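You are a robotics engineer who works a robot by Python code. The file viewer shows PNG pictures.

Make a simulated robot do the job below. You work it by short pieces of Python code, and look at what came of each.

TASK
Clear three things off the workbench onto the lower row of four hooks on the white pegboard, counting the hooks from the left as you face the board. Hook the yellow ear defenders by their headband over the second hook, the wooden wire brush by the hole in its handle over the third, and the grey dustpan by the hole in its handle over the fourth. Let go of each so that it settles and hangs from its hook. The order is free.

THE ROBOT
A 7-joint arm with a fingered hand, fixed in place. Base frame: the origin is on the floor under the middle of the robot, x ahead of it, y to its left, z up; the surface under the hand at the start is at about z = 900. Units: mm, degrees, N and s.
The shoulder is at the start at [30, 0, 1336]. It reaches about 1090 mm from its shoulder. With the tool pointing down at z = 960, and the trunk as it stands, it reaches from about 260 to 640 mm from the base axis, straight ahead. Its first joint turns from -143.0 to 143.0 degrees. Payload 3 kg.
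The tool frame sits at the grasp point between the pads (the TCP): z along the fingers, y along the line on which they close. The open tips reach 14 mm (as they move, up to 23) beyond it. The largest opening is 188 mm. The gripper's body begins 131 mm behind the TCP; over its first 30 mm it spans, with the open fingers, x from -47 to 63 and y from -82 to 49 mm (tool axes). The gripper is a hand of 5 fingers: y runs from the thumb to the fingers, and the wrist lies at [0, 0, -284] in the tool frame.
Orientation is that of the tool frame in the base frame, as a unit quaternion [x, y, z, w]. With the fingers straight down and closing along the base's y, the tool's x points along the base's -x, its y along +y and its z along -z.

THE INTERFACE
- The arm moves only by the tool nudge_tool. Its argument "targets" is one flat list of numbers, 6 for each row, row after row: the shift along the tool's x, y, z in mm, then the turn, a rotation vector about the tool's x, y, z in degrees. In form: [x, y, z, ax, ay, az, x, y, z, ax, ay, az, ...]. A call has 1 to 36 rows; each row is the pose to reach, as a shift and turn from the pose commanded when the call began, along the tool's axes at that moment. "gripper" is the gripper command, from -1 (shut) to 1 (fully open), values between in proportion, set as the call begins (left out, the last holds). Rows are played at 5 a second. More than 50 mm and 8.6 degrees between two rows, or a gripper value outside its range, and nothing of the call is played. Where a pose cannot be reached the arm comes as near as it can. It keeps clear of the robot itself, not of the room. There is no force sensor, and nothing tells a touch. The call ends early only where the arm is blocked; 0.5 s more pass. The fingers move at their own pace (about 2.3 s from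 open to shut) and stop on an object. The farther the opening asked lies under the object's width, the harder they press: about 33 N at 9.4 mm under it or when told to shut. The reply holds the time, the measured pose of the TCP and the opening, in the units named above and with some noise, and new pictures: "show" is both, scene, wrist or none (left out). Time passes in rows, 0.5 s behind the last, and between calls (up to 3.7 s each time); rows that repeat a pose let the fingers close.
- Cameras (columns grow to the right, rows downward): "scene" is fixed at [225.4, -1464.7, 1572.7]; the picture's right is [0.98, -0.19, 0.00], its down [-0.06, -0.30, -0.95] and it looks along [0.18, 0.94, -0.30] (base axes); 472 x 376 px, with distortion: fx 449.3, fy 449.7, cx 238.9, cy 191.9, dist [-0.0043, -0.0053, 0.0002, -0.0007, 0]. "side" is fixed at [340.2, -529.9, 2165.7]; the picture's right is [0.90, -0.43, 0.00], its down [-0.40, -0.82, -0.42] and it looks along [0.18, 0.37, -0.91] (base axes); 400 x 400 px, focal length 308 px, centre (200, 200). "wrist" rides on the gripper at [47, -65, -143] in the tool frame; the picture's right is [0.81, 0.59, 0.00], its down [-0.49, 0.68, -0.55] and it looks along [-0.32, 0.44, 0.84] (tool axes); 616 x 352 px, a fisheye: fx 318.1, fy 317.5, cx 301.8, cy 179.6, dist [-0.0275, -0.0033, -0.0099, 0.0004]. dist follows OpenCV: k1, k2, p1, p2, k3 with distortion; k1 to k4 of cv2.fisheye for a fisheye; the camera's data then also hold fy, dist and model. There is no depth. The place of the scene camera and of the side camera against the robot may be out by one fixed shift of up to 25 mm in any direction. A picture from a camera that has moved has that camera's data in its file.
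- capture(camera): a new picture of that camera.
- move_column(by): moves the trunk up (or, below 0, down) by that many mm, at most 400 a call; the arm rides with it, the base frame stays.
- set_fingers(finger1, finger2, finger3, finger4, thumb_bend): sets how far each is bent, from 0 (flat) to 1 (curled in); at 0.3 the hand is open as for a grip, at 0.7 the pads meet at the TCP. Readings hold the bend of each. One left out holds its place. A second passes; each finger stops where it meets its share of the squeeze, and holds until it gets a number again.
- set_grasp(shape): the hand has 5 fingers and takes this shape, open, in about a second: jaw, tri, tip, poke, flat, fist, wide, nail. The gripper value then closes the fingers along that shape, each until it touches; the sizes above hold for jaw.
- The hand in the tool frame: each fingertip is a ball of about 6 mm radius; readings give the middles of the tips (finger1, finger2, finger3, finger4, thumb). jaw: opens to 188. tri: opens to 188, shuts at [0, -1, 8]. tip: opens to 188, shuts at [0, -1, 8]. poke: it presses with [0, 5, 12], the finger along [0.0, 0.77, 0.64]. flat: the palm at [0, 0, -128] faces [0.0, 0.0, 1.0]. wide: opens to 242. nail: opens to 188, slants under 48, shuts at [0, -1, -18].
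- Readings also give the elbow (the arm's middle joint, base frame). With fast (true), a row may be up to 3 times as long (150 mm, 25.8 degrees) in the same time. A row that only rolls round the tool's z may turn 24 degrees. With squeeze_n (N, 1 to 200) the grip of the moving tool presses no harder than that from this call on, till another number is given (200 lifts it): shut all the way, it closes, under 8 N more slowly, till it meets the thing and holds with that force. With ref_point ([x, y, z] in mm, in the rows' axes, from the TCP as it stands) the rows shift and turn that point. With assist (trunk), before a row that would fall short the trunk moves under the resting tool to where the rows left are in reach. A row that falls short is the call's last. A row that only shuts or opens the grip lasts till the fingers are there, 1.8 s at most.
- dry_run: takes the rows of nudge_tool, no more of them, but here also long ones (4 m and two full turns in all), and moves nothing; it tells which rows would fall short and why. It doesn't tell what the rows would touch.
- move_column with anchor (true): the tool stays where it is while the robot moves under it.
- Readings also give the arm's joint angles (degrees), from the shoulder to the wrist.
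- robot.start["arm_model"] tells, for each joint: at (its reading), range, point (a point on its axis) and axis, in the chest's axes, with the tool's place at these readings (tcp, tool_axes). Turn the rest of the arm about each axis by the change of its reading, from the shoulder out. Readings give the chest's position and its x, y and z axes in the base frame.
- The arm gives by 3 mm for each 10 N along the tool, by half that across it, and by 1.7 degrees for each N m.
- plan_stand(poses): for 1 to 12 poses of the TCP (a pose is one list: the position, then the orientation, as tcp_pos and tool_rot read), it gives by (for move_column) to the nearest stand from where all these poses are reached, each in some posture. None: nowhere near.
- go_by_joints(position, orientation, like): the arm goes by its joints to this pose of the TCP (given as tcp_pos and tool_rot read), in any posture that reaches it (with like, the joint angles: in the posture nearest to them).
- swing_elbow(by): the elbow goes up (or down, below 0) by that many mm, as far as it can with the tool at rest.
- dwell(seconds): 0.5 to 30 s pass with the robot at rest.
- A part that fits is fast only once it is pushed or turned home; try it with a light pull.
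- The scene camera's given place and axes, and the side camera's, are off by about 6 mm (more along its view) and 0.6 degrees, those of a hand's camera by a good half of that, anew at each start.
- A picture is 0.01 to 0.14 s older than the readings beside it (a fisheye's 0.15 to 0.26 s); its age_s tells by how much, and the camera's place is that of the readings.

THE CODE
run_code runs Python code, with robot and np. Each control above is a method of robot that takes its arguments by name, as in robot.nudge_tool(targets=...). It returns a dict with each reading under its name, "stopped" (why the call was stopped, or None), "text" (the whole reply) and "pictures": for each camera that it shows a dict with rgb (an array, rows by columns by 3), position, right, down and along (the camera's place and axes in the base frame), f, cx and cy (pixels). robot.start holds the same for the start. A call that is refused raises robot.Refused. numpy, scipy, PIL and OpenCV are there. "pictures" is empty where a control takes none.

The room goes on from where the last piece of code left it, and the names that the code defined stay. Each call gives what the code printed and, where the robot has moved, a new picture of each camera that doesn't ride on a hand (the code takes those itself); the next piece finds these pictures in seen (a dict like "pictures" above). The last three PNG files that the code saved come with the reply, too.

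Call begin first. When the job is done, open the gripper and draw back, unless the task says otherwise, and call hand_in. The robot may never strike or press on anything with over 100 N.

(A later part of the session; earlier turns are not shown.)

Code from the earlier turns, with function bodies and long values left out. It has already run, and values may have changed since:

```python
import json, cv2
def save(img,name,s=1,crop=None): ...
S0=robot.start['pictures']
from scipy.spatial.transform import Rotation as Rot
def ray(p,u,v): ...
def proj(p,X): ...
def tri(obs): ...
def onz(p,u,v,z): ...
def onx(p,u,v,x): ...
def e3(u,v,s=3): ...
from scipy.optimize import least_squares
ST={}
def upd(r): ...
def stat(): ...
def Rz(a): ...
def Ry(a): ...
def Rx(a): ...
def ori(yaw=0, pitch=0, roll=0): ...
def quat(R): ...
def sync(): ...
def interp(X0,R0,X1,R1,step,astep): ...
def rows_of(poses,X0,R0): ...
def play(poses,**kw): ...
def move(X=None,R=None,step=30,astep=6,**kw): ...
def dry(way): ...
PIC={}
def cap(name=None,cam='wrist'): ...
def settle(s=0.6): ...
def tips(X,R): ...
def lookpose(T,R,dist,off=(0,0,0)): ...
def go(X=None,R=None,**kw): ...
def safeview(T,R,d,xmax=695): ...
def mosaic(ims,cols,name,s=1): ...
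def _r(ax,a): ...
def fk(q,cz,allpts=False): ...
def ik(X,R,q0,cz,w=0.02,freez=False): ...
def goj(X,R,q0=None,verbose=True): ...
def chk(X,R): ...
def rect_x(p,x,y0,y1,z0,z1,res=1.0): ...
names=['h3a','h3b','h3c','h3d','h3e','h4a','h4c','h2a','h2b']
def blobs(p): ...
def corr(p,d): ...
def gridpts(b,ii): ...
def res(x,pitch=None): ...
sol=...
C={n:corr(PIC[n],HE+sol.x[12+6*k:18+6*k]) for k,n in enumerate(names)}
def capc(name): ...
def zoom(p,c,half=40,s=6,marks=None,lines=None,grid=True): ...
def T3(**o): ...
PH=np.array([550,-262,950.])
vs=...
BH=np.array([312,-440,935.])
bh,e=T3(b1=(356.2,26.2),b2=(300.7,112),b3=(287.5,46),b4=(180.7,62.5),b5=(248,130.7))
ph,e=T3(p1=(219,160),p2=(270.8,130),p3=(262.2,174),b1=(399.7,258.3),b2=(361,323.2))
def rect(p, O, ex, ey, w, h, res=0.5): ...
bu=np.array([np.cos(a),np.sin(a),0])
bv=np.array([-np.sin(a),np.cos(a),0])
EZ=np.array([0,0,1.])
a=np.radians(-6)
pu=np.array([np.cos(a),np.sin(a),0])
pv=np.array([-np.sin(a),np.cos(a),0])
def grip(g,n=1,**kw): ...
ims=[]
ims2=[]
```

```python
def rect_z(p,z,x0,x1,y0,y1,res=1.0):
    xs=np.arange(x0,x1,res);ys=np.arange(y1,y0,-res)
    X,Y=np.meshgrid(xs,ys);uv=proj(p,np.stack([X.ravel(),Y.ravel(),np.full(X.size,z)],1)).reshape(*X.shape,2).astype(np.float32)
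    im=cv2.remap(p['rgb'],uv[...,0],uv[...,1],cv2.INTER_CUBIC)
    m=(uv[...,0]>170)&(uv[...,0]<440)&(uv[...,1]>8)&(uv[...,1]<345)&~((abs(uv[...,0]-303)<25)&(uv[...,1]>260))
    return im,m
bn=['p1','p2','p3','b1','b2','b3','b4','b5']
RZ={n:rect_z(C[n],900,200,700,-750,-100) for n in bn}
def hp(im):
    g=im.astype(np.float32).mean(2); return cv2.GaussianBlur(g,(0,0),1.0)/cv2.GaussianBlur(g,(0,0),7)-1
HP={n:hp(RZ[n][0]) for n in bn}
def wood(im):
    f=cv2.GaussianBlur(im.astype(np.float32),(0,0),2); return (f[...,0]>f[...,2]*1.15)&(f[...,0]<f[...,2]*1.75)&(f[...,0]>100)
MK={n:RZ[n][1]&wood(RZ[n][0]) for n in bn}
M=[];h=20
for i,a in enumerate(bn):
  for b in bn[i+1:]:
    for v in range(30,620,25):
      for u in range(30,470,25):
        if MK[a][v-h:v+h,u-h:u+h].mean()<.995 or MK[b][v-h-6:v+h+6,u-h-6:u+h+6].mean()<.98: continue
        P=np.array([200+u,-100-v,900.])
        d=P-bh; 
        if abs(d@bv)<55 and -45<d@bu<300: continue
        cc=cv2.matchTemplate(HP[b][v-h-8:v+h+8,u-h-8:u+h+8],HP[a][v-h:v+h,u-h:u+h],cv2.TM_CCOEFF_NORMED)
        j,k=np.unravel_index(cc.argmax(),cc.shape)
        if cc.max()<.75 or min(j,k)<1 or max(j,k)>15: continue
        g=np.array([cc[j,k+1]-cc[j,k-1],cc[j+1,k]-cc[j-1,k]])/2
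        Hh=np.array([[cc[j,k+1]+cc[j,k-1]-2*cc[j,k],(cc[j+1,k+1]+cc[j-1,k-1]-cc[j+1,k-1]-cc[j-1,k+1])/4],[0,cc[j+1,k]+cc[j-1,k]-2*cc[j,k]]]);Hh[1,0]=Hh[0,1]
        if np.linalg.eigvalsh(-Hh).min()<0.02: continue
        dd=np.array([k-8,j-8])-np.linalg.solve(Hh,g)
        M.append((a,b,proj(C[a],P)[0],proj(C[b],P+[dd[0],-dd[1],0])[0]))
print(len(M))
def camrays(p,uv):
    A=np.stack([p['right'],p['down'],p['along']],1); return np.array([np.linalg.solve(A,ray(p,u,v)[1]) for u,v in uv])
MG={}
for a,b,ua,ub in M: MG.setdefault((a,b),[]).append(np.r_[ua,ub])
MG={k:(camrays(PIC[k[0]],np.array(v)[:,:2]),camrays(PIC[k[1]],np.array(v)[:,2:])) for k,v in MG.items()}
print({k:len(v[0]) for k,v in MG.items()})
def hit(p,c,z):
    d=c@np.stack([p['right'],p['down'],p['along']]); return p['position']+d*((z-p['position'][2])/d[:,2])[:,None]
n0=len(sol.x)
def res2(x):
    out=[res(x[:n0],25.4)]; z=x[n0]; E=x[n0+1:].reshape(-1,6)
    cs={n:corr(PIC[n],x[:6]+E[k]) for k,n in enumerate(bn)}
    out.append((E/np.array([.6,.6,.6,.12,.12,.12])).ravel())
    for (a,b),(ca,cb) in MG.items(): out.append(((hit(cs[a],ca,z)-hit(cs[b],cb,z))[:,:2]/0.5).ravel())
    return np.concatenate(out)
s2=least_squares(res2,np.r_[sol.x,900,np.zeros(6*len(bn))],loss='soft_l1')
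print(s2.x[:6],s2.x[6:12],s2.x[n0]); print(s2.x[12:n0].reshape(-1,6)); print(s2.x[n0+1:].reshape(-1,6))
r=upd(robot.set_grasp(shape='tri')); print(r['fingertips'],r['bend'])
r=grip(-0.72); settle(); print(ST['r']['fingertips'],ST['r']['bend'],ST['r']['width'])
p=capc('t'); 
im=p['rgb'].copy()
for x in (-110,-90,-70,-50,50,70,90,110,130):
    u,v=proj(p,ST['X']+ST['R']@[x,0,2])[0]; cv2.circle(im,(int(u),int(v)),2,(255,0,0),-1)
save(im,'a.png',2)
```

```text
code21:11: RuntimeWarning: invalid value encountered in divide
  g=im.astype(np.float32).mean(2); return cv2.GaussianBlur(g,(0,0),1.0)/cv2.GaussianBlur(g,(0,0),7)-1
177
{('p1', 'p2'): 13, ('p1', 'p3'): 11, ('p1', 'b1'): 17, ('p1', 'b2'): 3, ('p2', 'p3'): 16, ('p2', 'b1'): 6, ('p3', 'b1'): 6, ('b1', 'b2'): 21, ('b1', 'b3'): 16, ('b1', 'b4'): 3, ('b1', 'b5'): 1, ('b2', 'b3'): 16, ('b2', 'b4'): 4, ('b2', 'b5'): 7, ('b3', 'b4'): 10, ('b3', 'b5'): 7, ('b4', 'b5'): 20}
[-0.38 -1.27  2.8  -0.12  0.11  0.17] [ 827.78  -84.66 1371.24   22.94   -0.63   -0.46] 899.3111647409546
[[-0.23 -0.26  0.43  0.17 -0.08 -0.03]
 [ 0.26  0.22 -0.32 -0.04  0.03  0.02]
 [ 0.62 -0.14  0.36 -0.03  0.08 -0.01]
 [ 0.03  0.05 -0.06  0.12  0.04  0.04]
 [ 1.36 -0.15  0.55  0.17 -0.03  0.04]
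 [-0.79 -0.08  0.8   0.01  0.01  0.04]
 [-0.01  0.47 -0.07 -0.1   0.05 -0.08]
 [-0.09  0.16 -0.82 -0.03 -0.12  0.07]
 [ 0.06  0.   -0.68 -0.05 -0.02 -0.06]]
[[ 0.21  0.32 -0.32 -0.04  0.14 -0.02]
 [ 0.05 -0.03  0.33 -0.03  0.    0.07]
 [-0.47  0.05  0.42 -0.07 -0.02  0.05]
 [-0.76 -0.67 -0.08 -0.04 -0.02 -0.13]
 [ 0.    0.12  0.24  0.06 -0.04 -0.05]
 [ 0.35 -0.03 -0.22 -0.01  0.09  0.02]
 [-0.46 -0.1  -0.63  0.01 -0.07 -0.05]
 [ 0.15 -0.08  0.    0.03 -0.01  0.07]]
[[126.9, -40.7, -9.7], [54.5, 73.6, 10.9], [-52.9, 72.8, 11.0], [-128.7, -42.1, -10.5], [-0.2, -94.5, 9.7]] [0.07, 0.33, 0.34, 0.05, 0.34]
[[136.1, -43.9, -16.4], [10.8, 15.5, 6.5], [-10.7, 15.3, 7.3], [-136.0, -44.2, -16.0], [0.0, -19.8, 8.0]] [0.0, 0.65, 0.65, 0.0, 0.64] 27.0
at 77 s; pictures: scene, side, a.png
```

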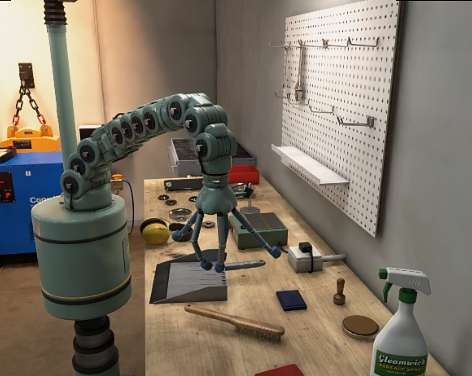

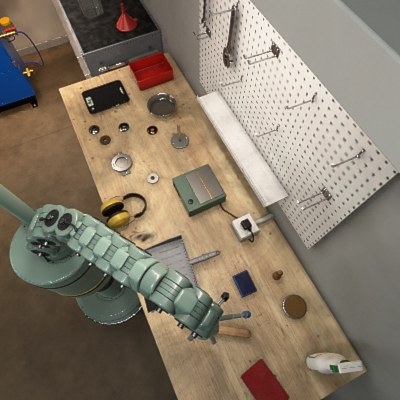

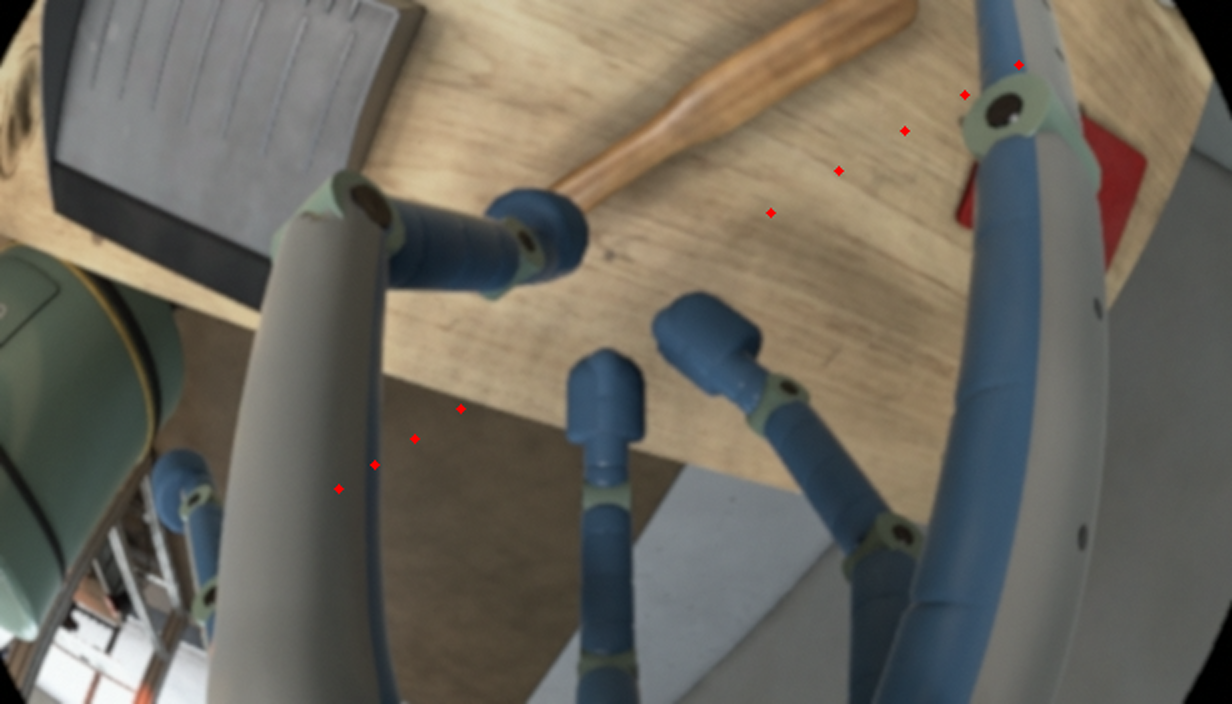

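```python
HE=s2.x[:6].copy(); BB=s2.x[6:12].copy(); BB[3]=25.4
for k,n in enumerate(names): C[n]=corr(PIC[n],HE+s2.x[12+6*k:18+6*k])
for k,n in enumerate(bn): C[n]=corr(PIC[n],HE+s2.x[n0+1+6*k:n0+7+6*k])
T3t=T3(h3a=(218.5,178),h3b=(300.5,198.5),h3c=(283.3,183),h3d=(294.2,185.7),h3e=(301.3,191))[0]
T3b=T3(h3a=(227,164),h3b=(308,183.5),h3c=(298.5,174),h3d=(304.3,177),h3e=(302.6,177))[0]
T3r=T3(h3a=(211.5,159.5),h3b=(279.5,160),h3c=(314.5,192))[0]
T4t=T3(h4a=(277.5,173.7),h4c=(279,180.5),h3c=(168.5,59.7))[0];T4b=T3(h4a=(292.7,165),h4c=(291.5,165.5),h3c=(180,54.7))[0]
print(T3t,T3b,T3r,T4t,T4b)
bh,e=T3(b1=(356.2,26.2),b2=(300.7,112),b3=(287.5,46),b4=(180.7,62.5),b5=(248,130.7)); print('brush hole top',bh,e)
ph,e=T3(p1=(219,160),p2=(270.8,130),p3=(262.2,174),b1=(399.7,258.3),b2=(361,323.2)); print('pan hole top',ph,e)
def perr(X,R): return np.array(X)-ST['X'],np.degrees(Rot.from_matrix(R@ST['R'].T).as_rotvec())
def goc(X,R,tol=0.7,n=4,**kw):
    X=np.array(X,float); ok=go(X,R,**kw)
    for i in range(n):
        if not ok: break
        e,a=perr(X,R)
        if np.linalg.norm(e)<tol and np.linalg.norm(a)<0.35: break
        ok=go(X,R)
    print('err',*perr(X,R)); return ok
grip(-0.35)
go([380,-482,1060],ori(0,0,-120))
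RB=ori(0,0,-33.4); bu=-RB[:,0]; bv=np.cross(EZ,bu)
GB=bh+80*bu; GB[2]=939
goc(GB+[0,0,45],RB); stat(); p=capc('b6')
save(p['rgb'],'a.png',2)
mosaic([rect(C[n],bh+bu*120-EZ*6,bu,bv,320,70,0.25) for n in ['b1','b3','b4','b6']],1,'b.png')
```

```text
[ 744.49  -84.46 1397.88] [ 753.65  -84.58 1381.31] [ 822.86  -84.62 1377.38] [ 734.71 -348.74 1398.76] [ 742.8  -349.25 1382.  ]
brush hole top [ 312.46 -439.23  939.27] [0.19 0.1  0.35 0.11 0.27]
pan hole top [ 549.23 -261.02  957.65] [0.59 0.13 0.25 0.35 0.29]
err [-0.36 -1.26 -0.4 ] [-0.4  -0.12  0.21]
t 90.3 X [ 379.6 -482.   984.4] z [-0.002, 0.007, -1.0] x [-0.833, 0.553, 0.006] w 60.9 q [  55.7   21.5   -1.1    8.6    1.    27.3 -110.3] cz 1168.7 stop None
at 90 s; pictures: scene, side, a.png, b.png
```

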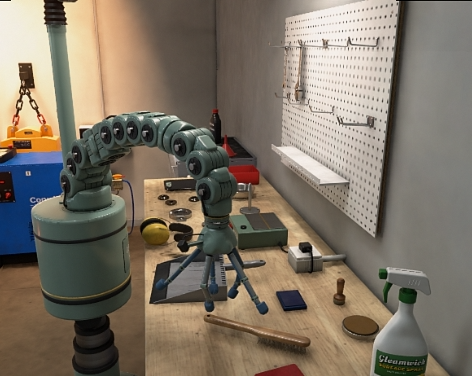

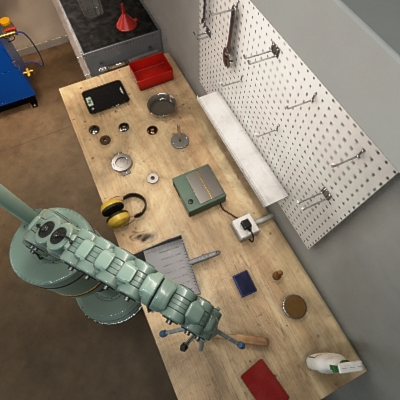

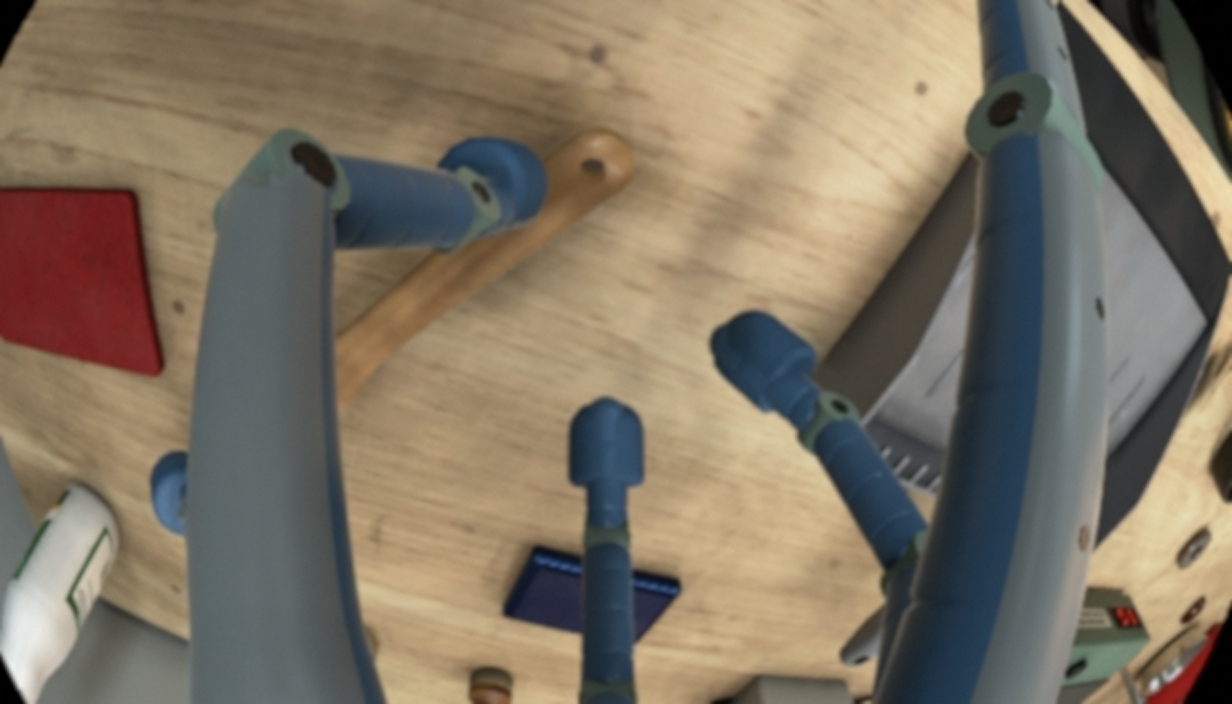

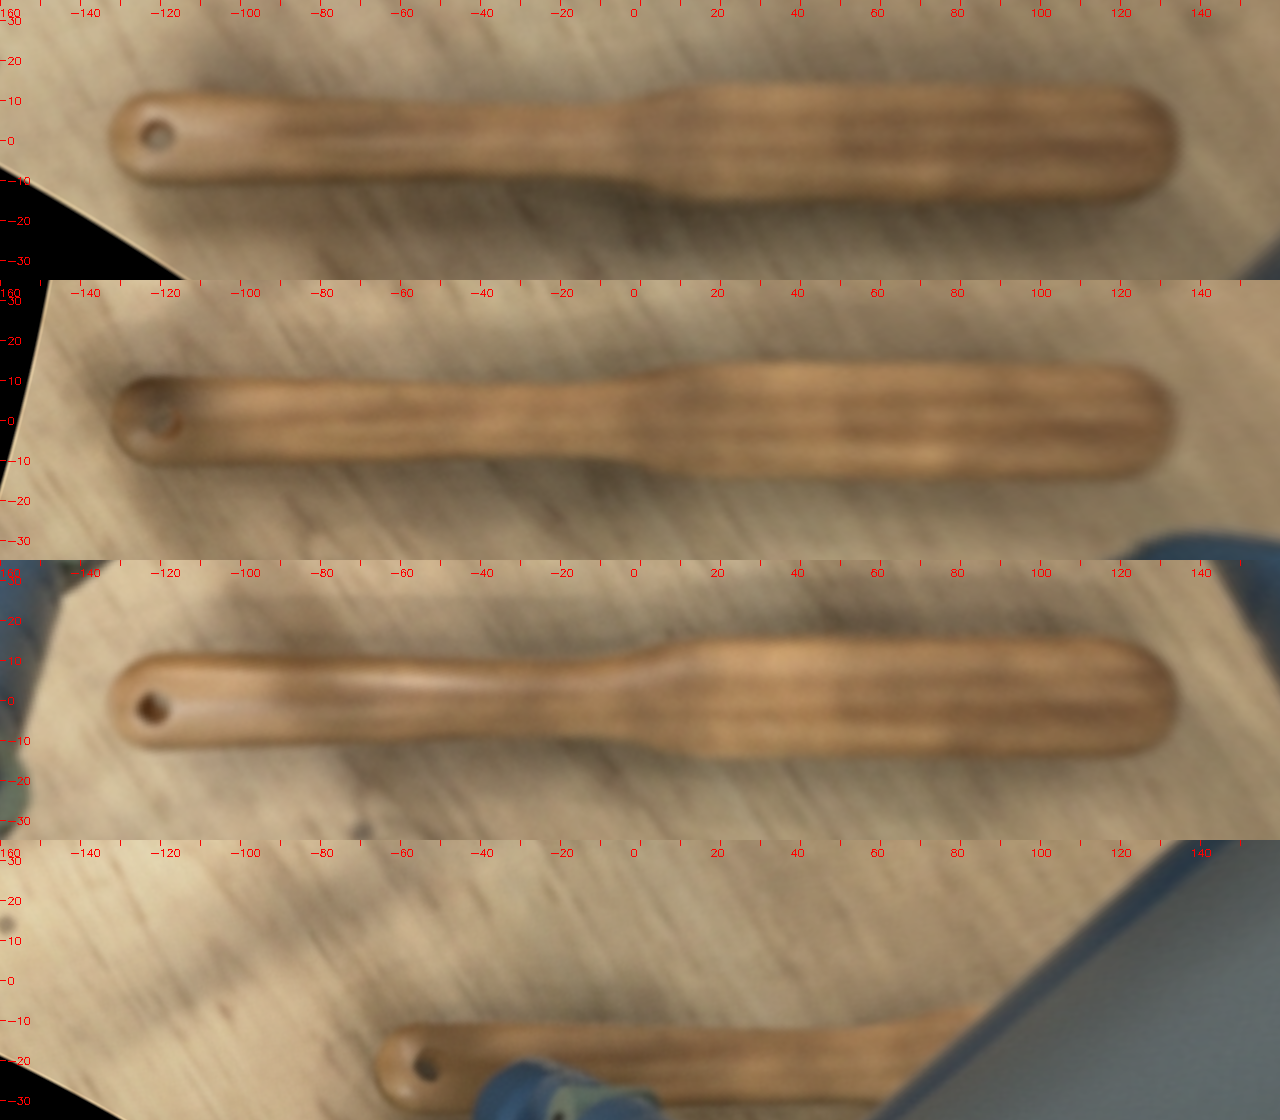

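```python
a=cap(cam='scene'); b=cap(cam='side')
mosaic([S0['scene']['rgb'][150:376,120:472],a['rgb'][150:376,120:472]],1,'a.png',3)
mosaic([S0['side']['rgb'][60:400,50:400],b['rgb'][60:400,50:400]],2,'b.png',2.2)
go([400,-510,1060],RB); stat(); capc('b7')
go([400,-530,1050],ori(0,0,-100)); stat(); capc('b8')
mosaic([C[n]['rgb'] for n in ('b6','b7','b8')],2,'c.png',1.3)
```

```text
t 92.2 X [ 396.3 -511.3 1058.6] z [-0.003, -0.003, -1.0] x [-0.835, 0.55, 0.001] w 61.1 q [  55.    27.2   -0.6   -5.2   -0.1   39.7 -110.4] cz 1168.7 stop None
!! stopped/short 18.126499937936146 None time: 93.3
tcp_pos: [398.8, -513.2, 1056.7]
tool_rot: [0.394, 0.919, -0.002, 0.002]
width: 61.1
shape: tri
bend: [0.0, 0.57, 0.57, 0.0, 0.57]
fingertips: [[136.1, -43.9, -16.4], [20.3, 28.4, 7.5], [-20.9, 28.9, 7.1], [-136.0, -44.2, -16.0], [0.1, -37.5, 8.5]]
joint angles: [54.1, 27.5, 0.1, -5.5, -0.1, 39.7, -98.0]
elbow: [279.7, -350.0, 1339.4]
out of reach, approached as far as the arm can: row 3 (row 3: joint 6 at its end (1 is at the shoulder); short by 3.0 mm and 4.0 degrees)
joints allow a turn about the tool's z of: [270.0, -70.0]
trunk travel left (down, up): [-194.0, 296.0]
chest posi
t 93.8 X [ 399.  -513.2 1056.5] z [0.002, -0.005, -1.0] x [-0.691, 0.723, -0.005] w 61.1 q [ 54.1  27.5   0.1  -5.5  -0.1  39.7 -98.1] cz 1170.3 stop None
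at 94 s; pictures: scene, side, a.png, b.png, c.png
```

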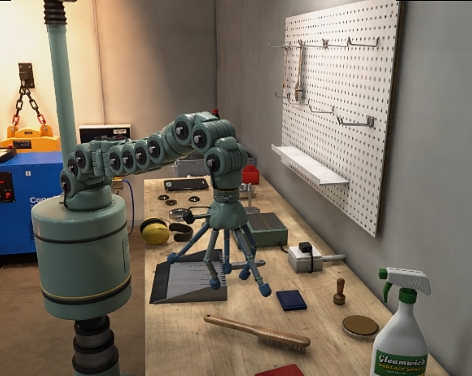

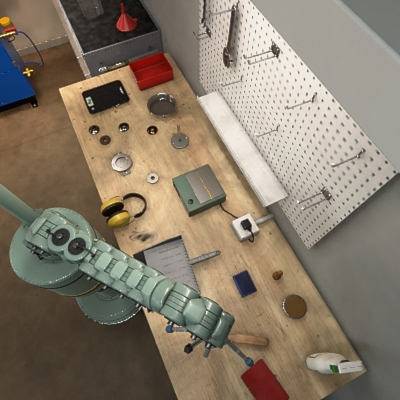

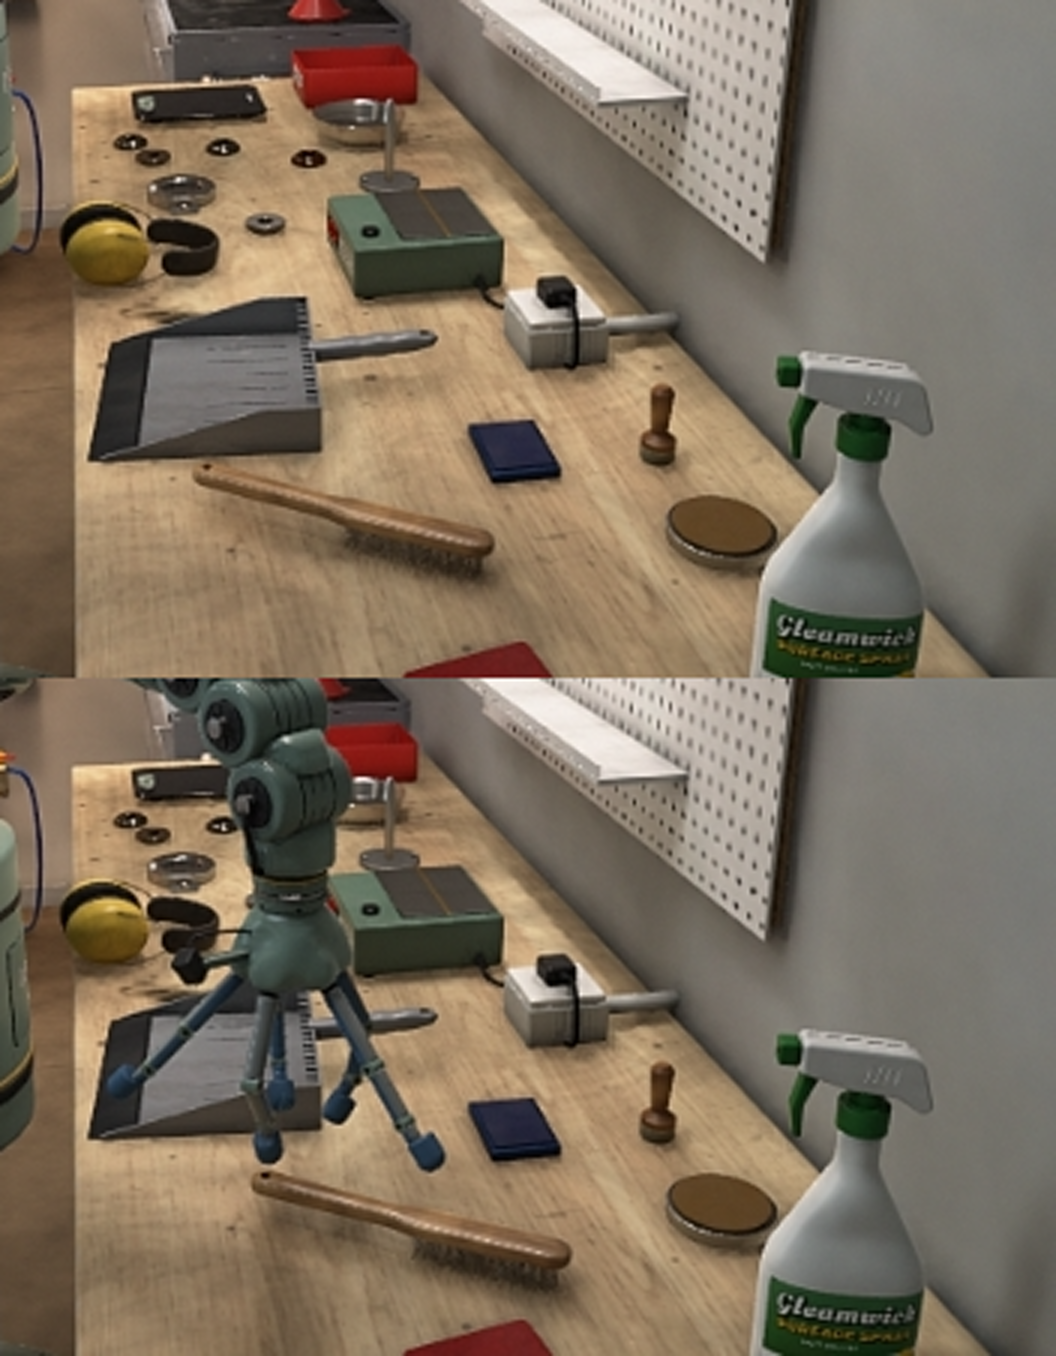

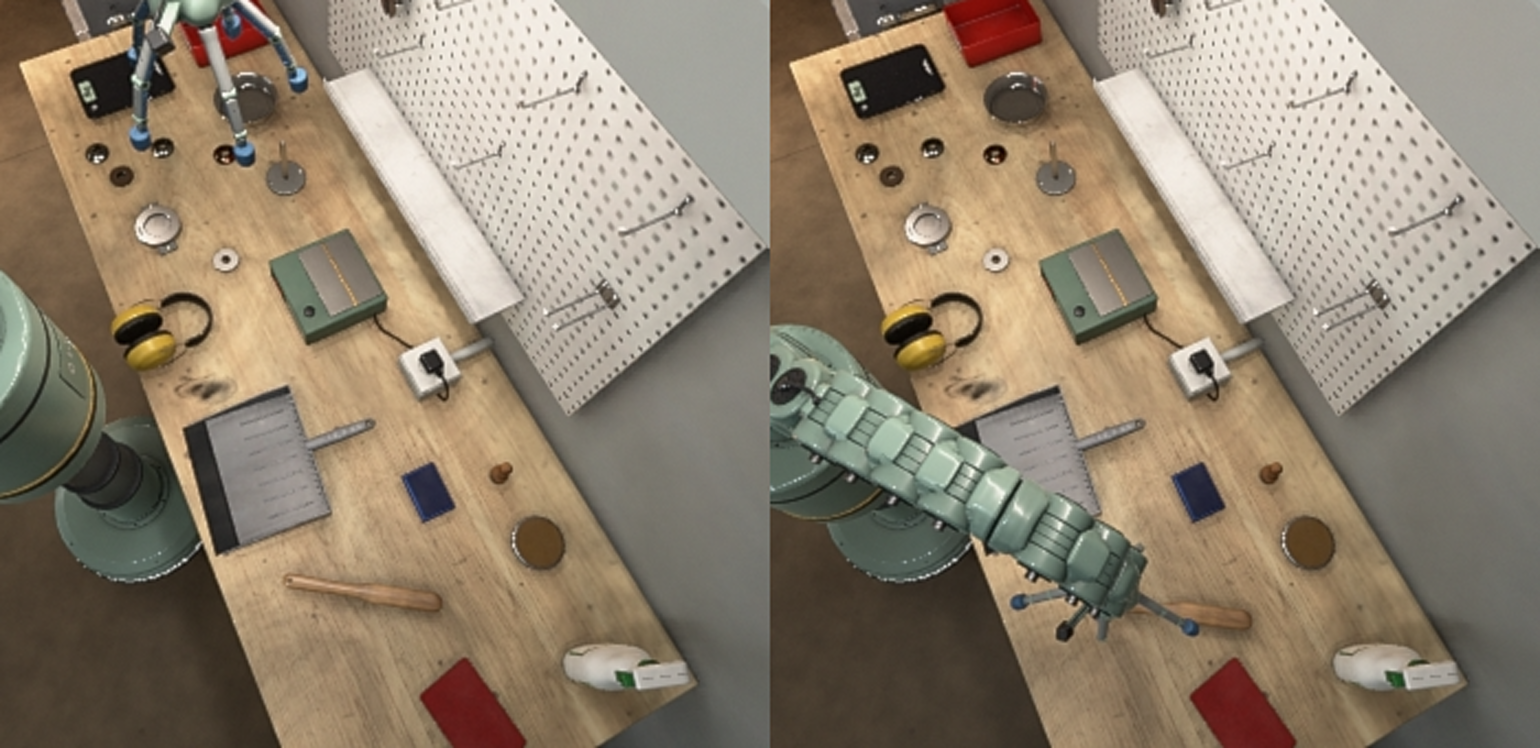

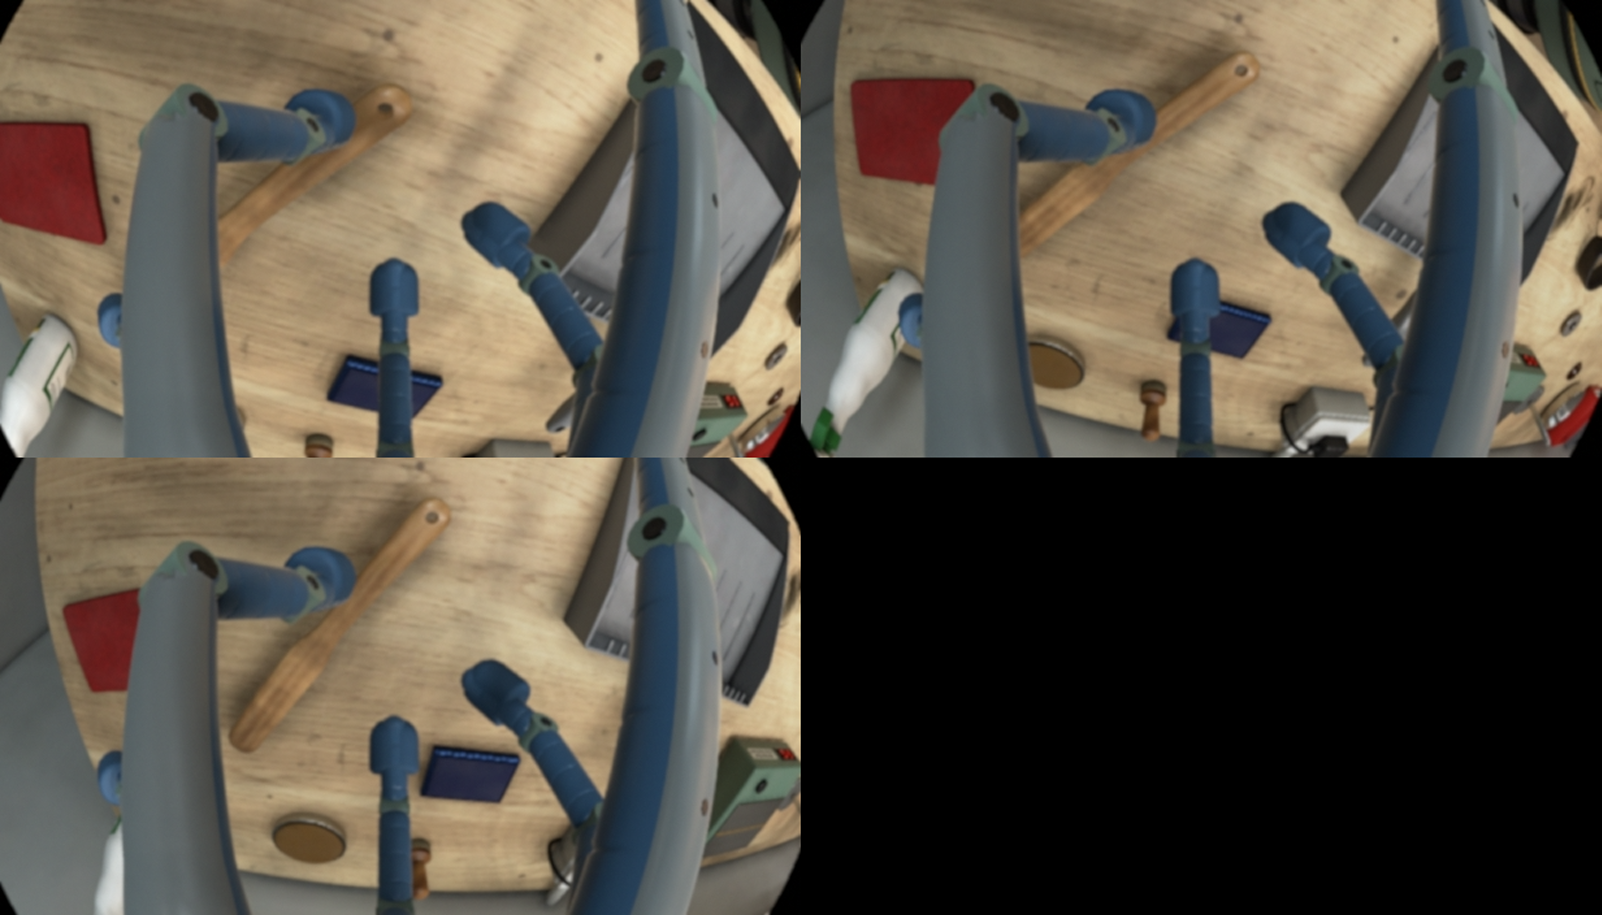

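```python
b0=onz(C['b6'],296,83.5,939.3); print(b0,onz(C['b7'],(1242-801)/1.3,71/1.3,939.3),onz(C['b8'],432/1.3,(517-458)/1.3,939.3))
a=np.radians(-31); bu=np.array([np.cos(a),np.sin(a),0]); bv=np.cross(EZ,bu)
mosaic([rect(C[n],b0+bu*120-EZ*5,bu,bv,320,70,0.25) for n in ['b6','b7','b8']],1,'a.png')
G=b0+80*bu; G[2]=940
for cz in (1170,1250,1300,1350,1400):
    for dz in (0,60):
        print(cz,dz,*ik(G+[0,0,dz],ori(0,0,-31),ST['q'],cz))
for cz in (1170,1250,1300,1350,1400):
  for pch in (32,50,72):
    R=ori(0,pch,180); print(cz,pch,*ik(T3t-R@[80,0,8],R,[7,10,0,20,0,15,80],cz))
```

```text
[ 354.48 -494.77  939.3 ] [ 355.28 -493.2   939.3 ] [ 355.17 -494.03  939.3 ]
1170 0 [  53.75   31.65   -0.     -5.75   -0.     35.61 -112.74] 8.85470573411945
1170 60 [  53.75   29.69   -0.     -5.76   -0.     37.32 -112.74] 14.235489736169692
1250 0 [  53.75   34.27   -0.     -5.71   -0.     32.98 -112.74] 7.754213653139207
1250 60 [  53.75   32.3    -0.     -5.75   -0.     34.99 -112.74] 7.92494783290886
1300 0 [  53.75   35.9    -0.     -5.66   -0.     31.15 -112.74] 10.639734555529605
1300 60 [  53.75   33.94   -0.     -5.72   -0.     33.33 -112.74] 7.508617002180558
1350 0 [  53.75   37.     -0.     -4.72   -0.     28.55 -112.74] 16.434710209514634
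1350 60 [  53.75   35.57   -0.     -5.67   -0.     31.53 -112.74] 9.840708478465778
1400 0 [  53.75   37.     -0.     -2.02   -0.     24.5  -112.74] 26.82804327770476
1400 60 [  53.75   37.     -0.     -5.27   -0.     29.34 -112.74] 14.972597138560408
1170 32 [ 9.53 14.12  0.58  1.65  4.77 33.14 81.56] 0.0888265255554961
1170 50 [ 7.63  5.99  3.16 17.93  5.2  13.71 75.31] 0.0019863890786264936
1170 72 [  5.32   4.38  11.22  27.07 -13.4   -4.04  79.08] 0.01778780576323615
1250 32 [ 8.65 10.62  1.13 11.42  3.77 23.65 79.39] 0.01787718730958381
1250 50 [ 6.78  6.08  5.01 22.33  3.53  7.74 73.09] 0.008199850009911271
1250 72 [  9.     6.6    9.44  29.82 -17.87  -9.73  83.82] 0.020234893136475685
1300 32 [ 8.43 10.12  1.42 14.92  3.67 19.48 78.41] 0.00857602636702953
1300 50 [ 6.25  6.74  6.63 24.42  0.81  4.28 72.74] 0.011657575157865864
1300 72 [ 10.44   8.5    8.29  30.95 -18.44 -13.11  84.4 ] 0.02194078993889234
1350 32 [ 8.23 10.24  1.76 17.61  3.69 15.78 77.38] 0.0030199122117290163
1350 50 [ 6.03  7.84  8.19 26.06 -3.58  1.01 74.02] 0.01432067218399316
1350 72 [ 11.29  10.75   7.46  31.62 -18.67 -16.24  84.13] 0.023441260785904305
1400 32 [ 7.94 10.84  2.24 19.7   3.72 12.4  76.26] 0.002018880625285191
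1400 50 [ 6.38  9.37  9.   27.3  -8.66 -2.09 76.9 ] 0.01611652492873787
1400 72 [ 11.7   13.3    6.87  31.81 -18.95 -19.05  83.61] 0.02451338682169802
at 94 s; pictures: a.png
```

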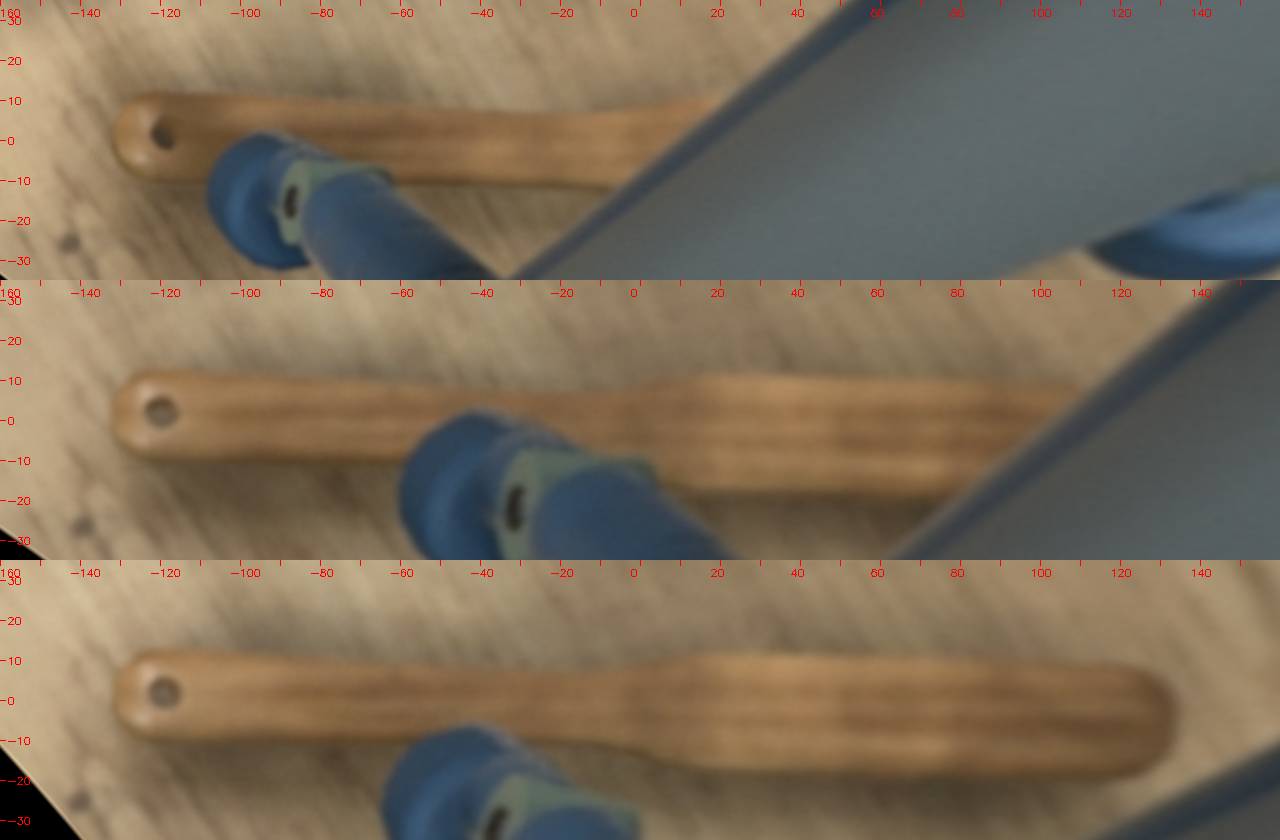

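```python
go([380,-490,1040],ori(0,0,-32.5))
r=upd(robot.move_column(by=70,anchor=True)); sync(); stat()
bh=np.array([355.2,-493.6,939.3]); a=np.radians(-32.5); bu=np.array([np.cos(a),np.sin(a),0]); bv=np.cross(EZ,bu)
RB=ori(-32.5,5,0)
GB=bh+75*bu; GB[2]=932.8; GB=GB-RB@[0,0,7.5]
print(GB,ik(GB,RB,ST['q'],ST['cz']),ik(GB+[0,0,50],RB,ST['q'],ST['cz']))
if chk(GB+[0,0,35],RB):
    goc(GB+[0,0,35],RB,step=15); stat(); p=capc('b9'); save(p['rgb'],'a.png',2)
    save(rect(p,bh+bu*120-EZ*5,bu,bv,320,70,0.25),'b.png')
```

```text
t 97.5 X [ 379.1 -488.5 1041. ] z [0.002, 0.001, -1.0] x [-0.843, 0.538, -0.001] w 61.1 q [  51.3   22.     2.2    8.6   -1.7   26.5 -112.6] cz 1239.6 stop None
[ 417.9  -533.55  940.27] (array([  53.21,   28.44,    1.25,    3.75,    1.83,   25.03, -113.61]), np.float64(0.013835240609909852)) (array([  53.17,   26.84,    1.28,    3.59,    1.57,   26.83, -113.4 ]), np.float64(0.015290582903596589))
err [ 0.2  -0.15  0.67] [ 0.03 -0.23 -0.05]
t 104.2 X [ 417.7 -533.4  974.6] z [0.07, -0.047, -0.996] x [-0.841, 0.534, -0.084] w 61.1 q [  51.    27.5    2.7    3.4    1.1   26.5 -114.1] cz 1239.6 stop None
at 104 s; pictures: scene, side, a.png, b.png
```

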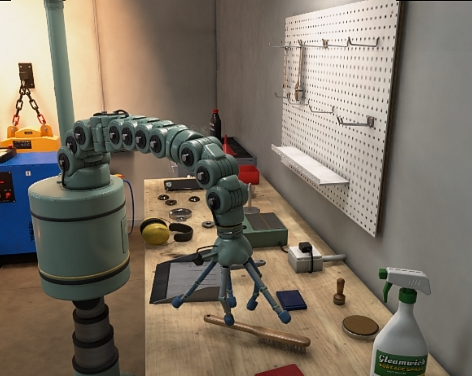

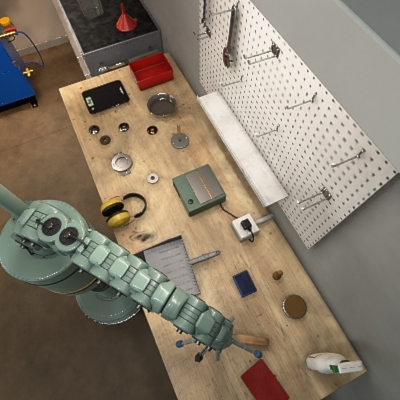

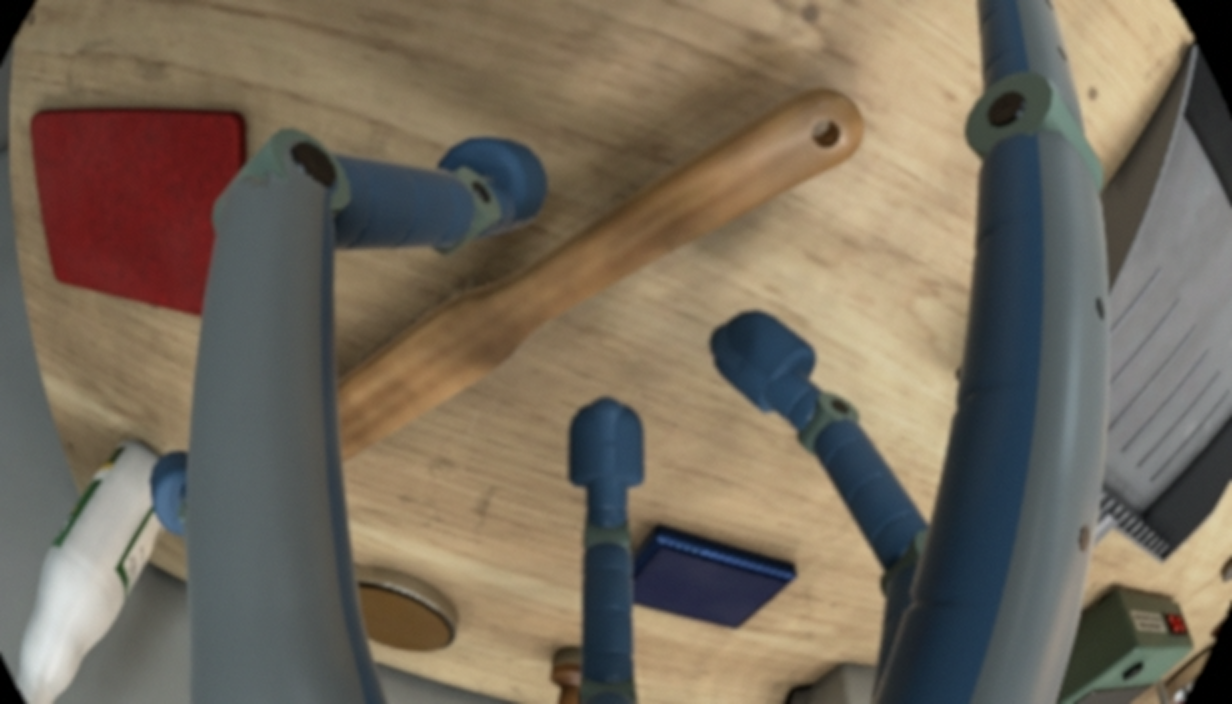

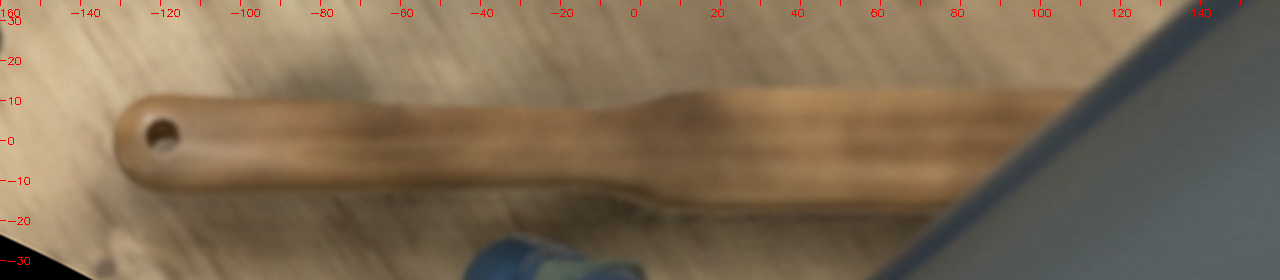

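```python
goc(GB,RB,step=8,n=2); stat(); p=capc('b10')
r=grip(-0.6); r=grip(-1,n=3); settle(); stat(); print(ST['r']['fingertips'],ST['r']['bend'])
p2=capc('b11'); mosaic([p['rgb'],p2['rgb']],1,'a.png',2)
```

```text
err [-0.4  -1.35  0.87] [-0.   -0.34 -0.05]
t 108.0 X [ 418.3 -532.2  939.4] z [0.068, -0.047, -0.997] x [-0.841, 0.535, -0.082] w 61.1 q [  50.9   28.6    2.7    3.6    1.4   25.1 -114.2] cz 1239.6 stop None
t 111.9 X [ 418.3 -532.2  939.2] z [0.068, -0.047, -0.997] x [-0.841, 0.535, -0.082] w 20.2 q [  50.9   28.6    2.7    3.6    1.4   25.1 -114.2] cz 1239.6 stop None
[[103.9, -33.5, 5.2], [8.2, 10.8, 5.8], [-7.2, 10.8, 5.7], [-102.6, -33.5, 4.4], [-0.4, -15.3, 6.6]] [0.24, 0.67, 0.68, 0.24, 0.65]
at 112 s; pictures: scene, side, a.png
```

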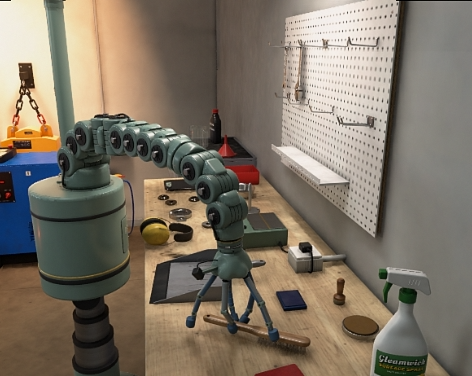

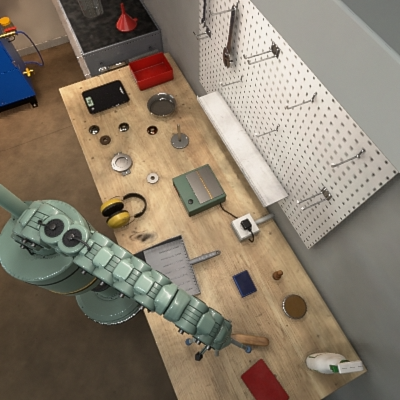

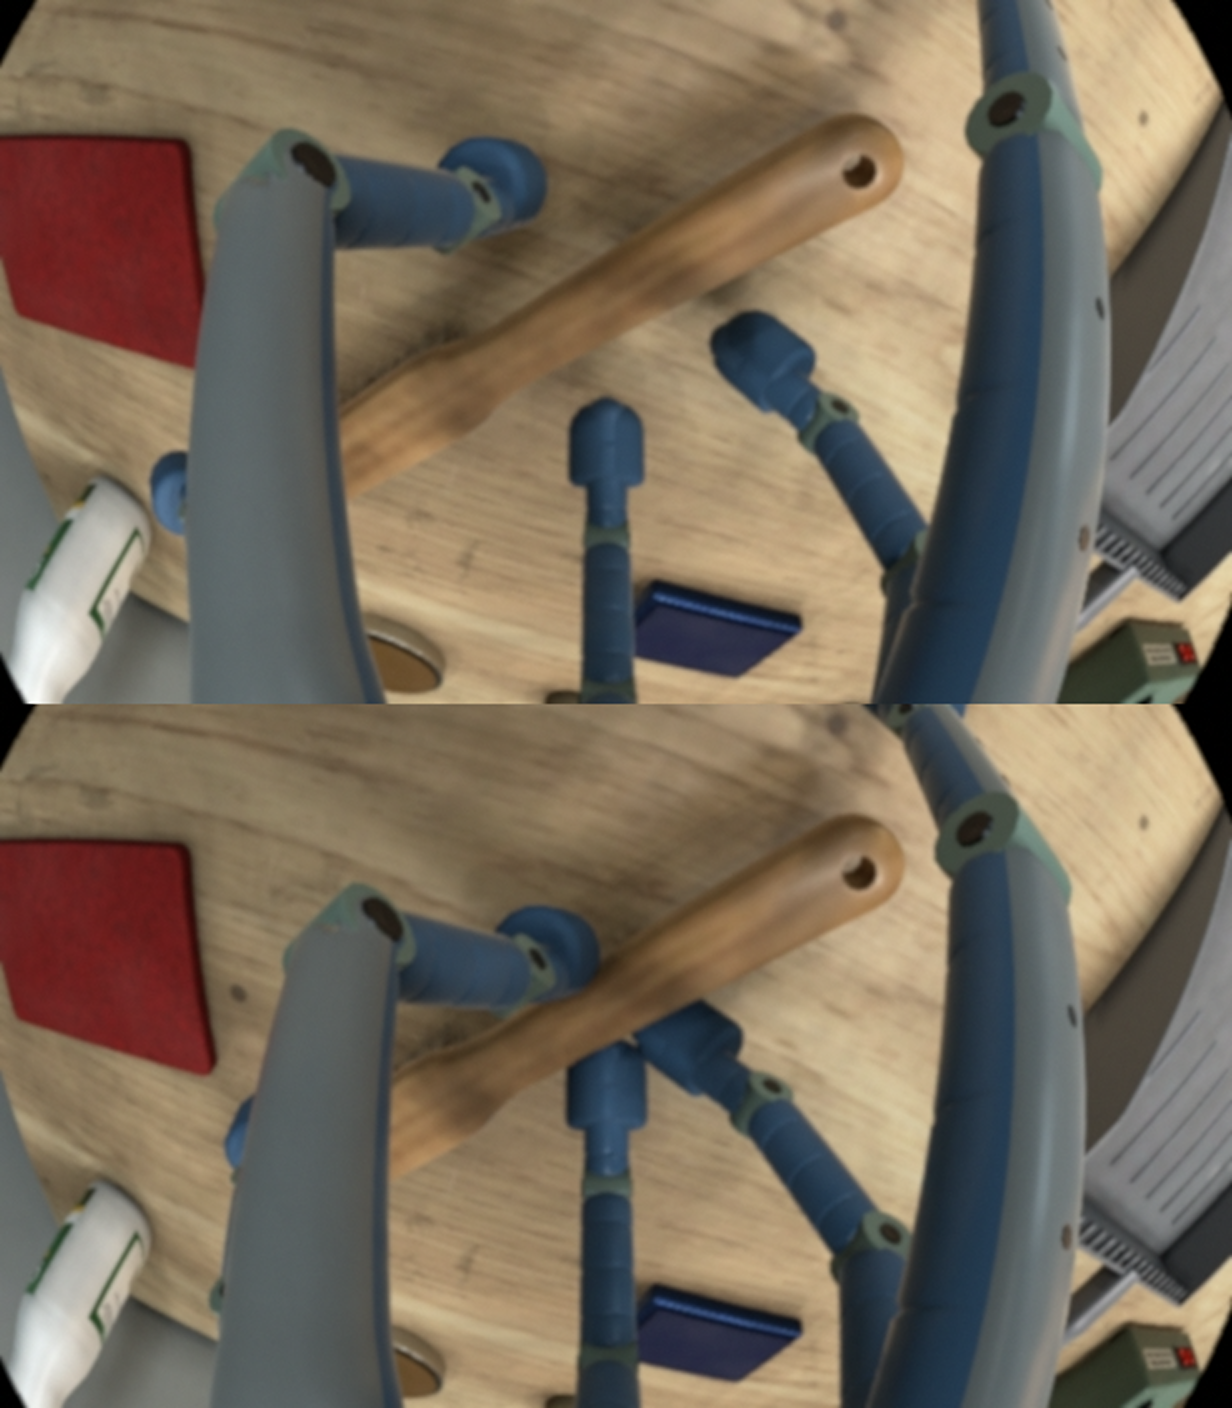

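```python
def totool(p,X): return p['R'].T@(np.array(X)-p['X'])
p=C['b11']; print(p['X'],p['position'])
hb=onz(p,429.7,84.3,939.3); print(hb); hb_t=totool(p,hb); ab_t=p['R'].T@np.array([0,0,-1.]); print(hb_t,ab_t)
go(ST['X']+[-2,2,25],None,step=5); stat(); p3=capc('b12'); print(ST['r']['fingertips'])
go(ST['X']+[-40,50,60],None,step=12); stat(); p4=capc('b13'); print(ST['r']['fingertips'])
mosaic([zoom(C[n],(425,85),35,7) for n in ('b11','b12','b13')],3,'a.png')
save(p4['rgb'],'b.png',2)
```

```text
[ 418.3 -532.2  939.2] [ 333.58 -556.43 1074.42]
[ 354.55 -495.62  939.3 ]
[73.17 -3.34 -6.12] [0.08 0.   1.  ]
t 114.2 X [ 413.1 -530.5  962.7] z [0.066, -0.046, -0.997] x [-0.84, 0.536, -0.08] w 19.8 q [  50.9   27.3    2.8    4.4    0.9   25.4 -114.3] cz 1239.6 stop None
[[103.9, -33.5, 5.2], [8.3, 9.6, 5.6], [-6.8, 10.1, 6.5], [-101.6, -33.4, 4.7], [-0.4, -15.3, 6.6]]
t 116.8 X [ 373.3 -480.3 1024. ] z [0.066, -0.046, -0.997] x [-0.84, 0.536, -0.08] w 19.8 q [  51.3   19.7    3.2   13.6   -1.8   20.8 -113.7] cz 1239.6 stop None
[[103.9, -33.5, 5.2], [8.3, 9.6, 5.6], [-6.8, 10.1, 6.5], [-101.6, -33.4, 4.7], [-0.4, -15.3, 6.6]]
at 117 s; pictures: scene, side, a.png, b.png
```

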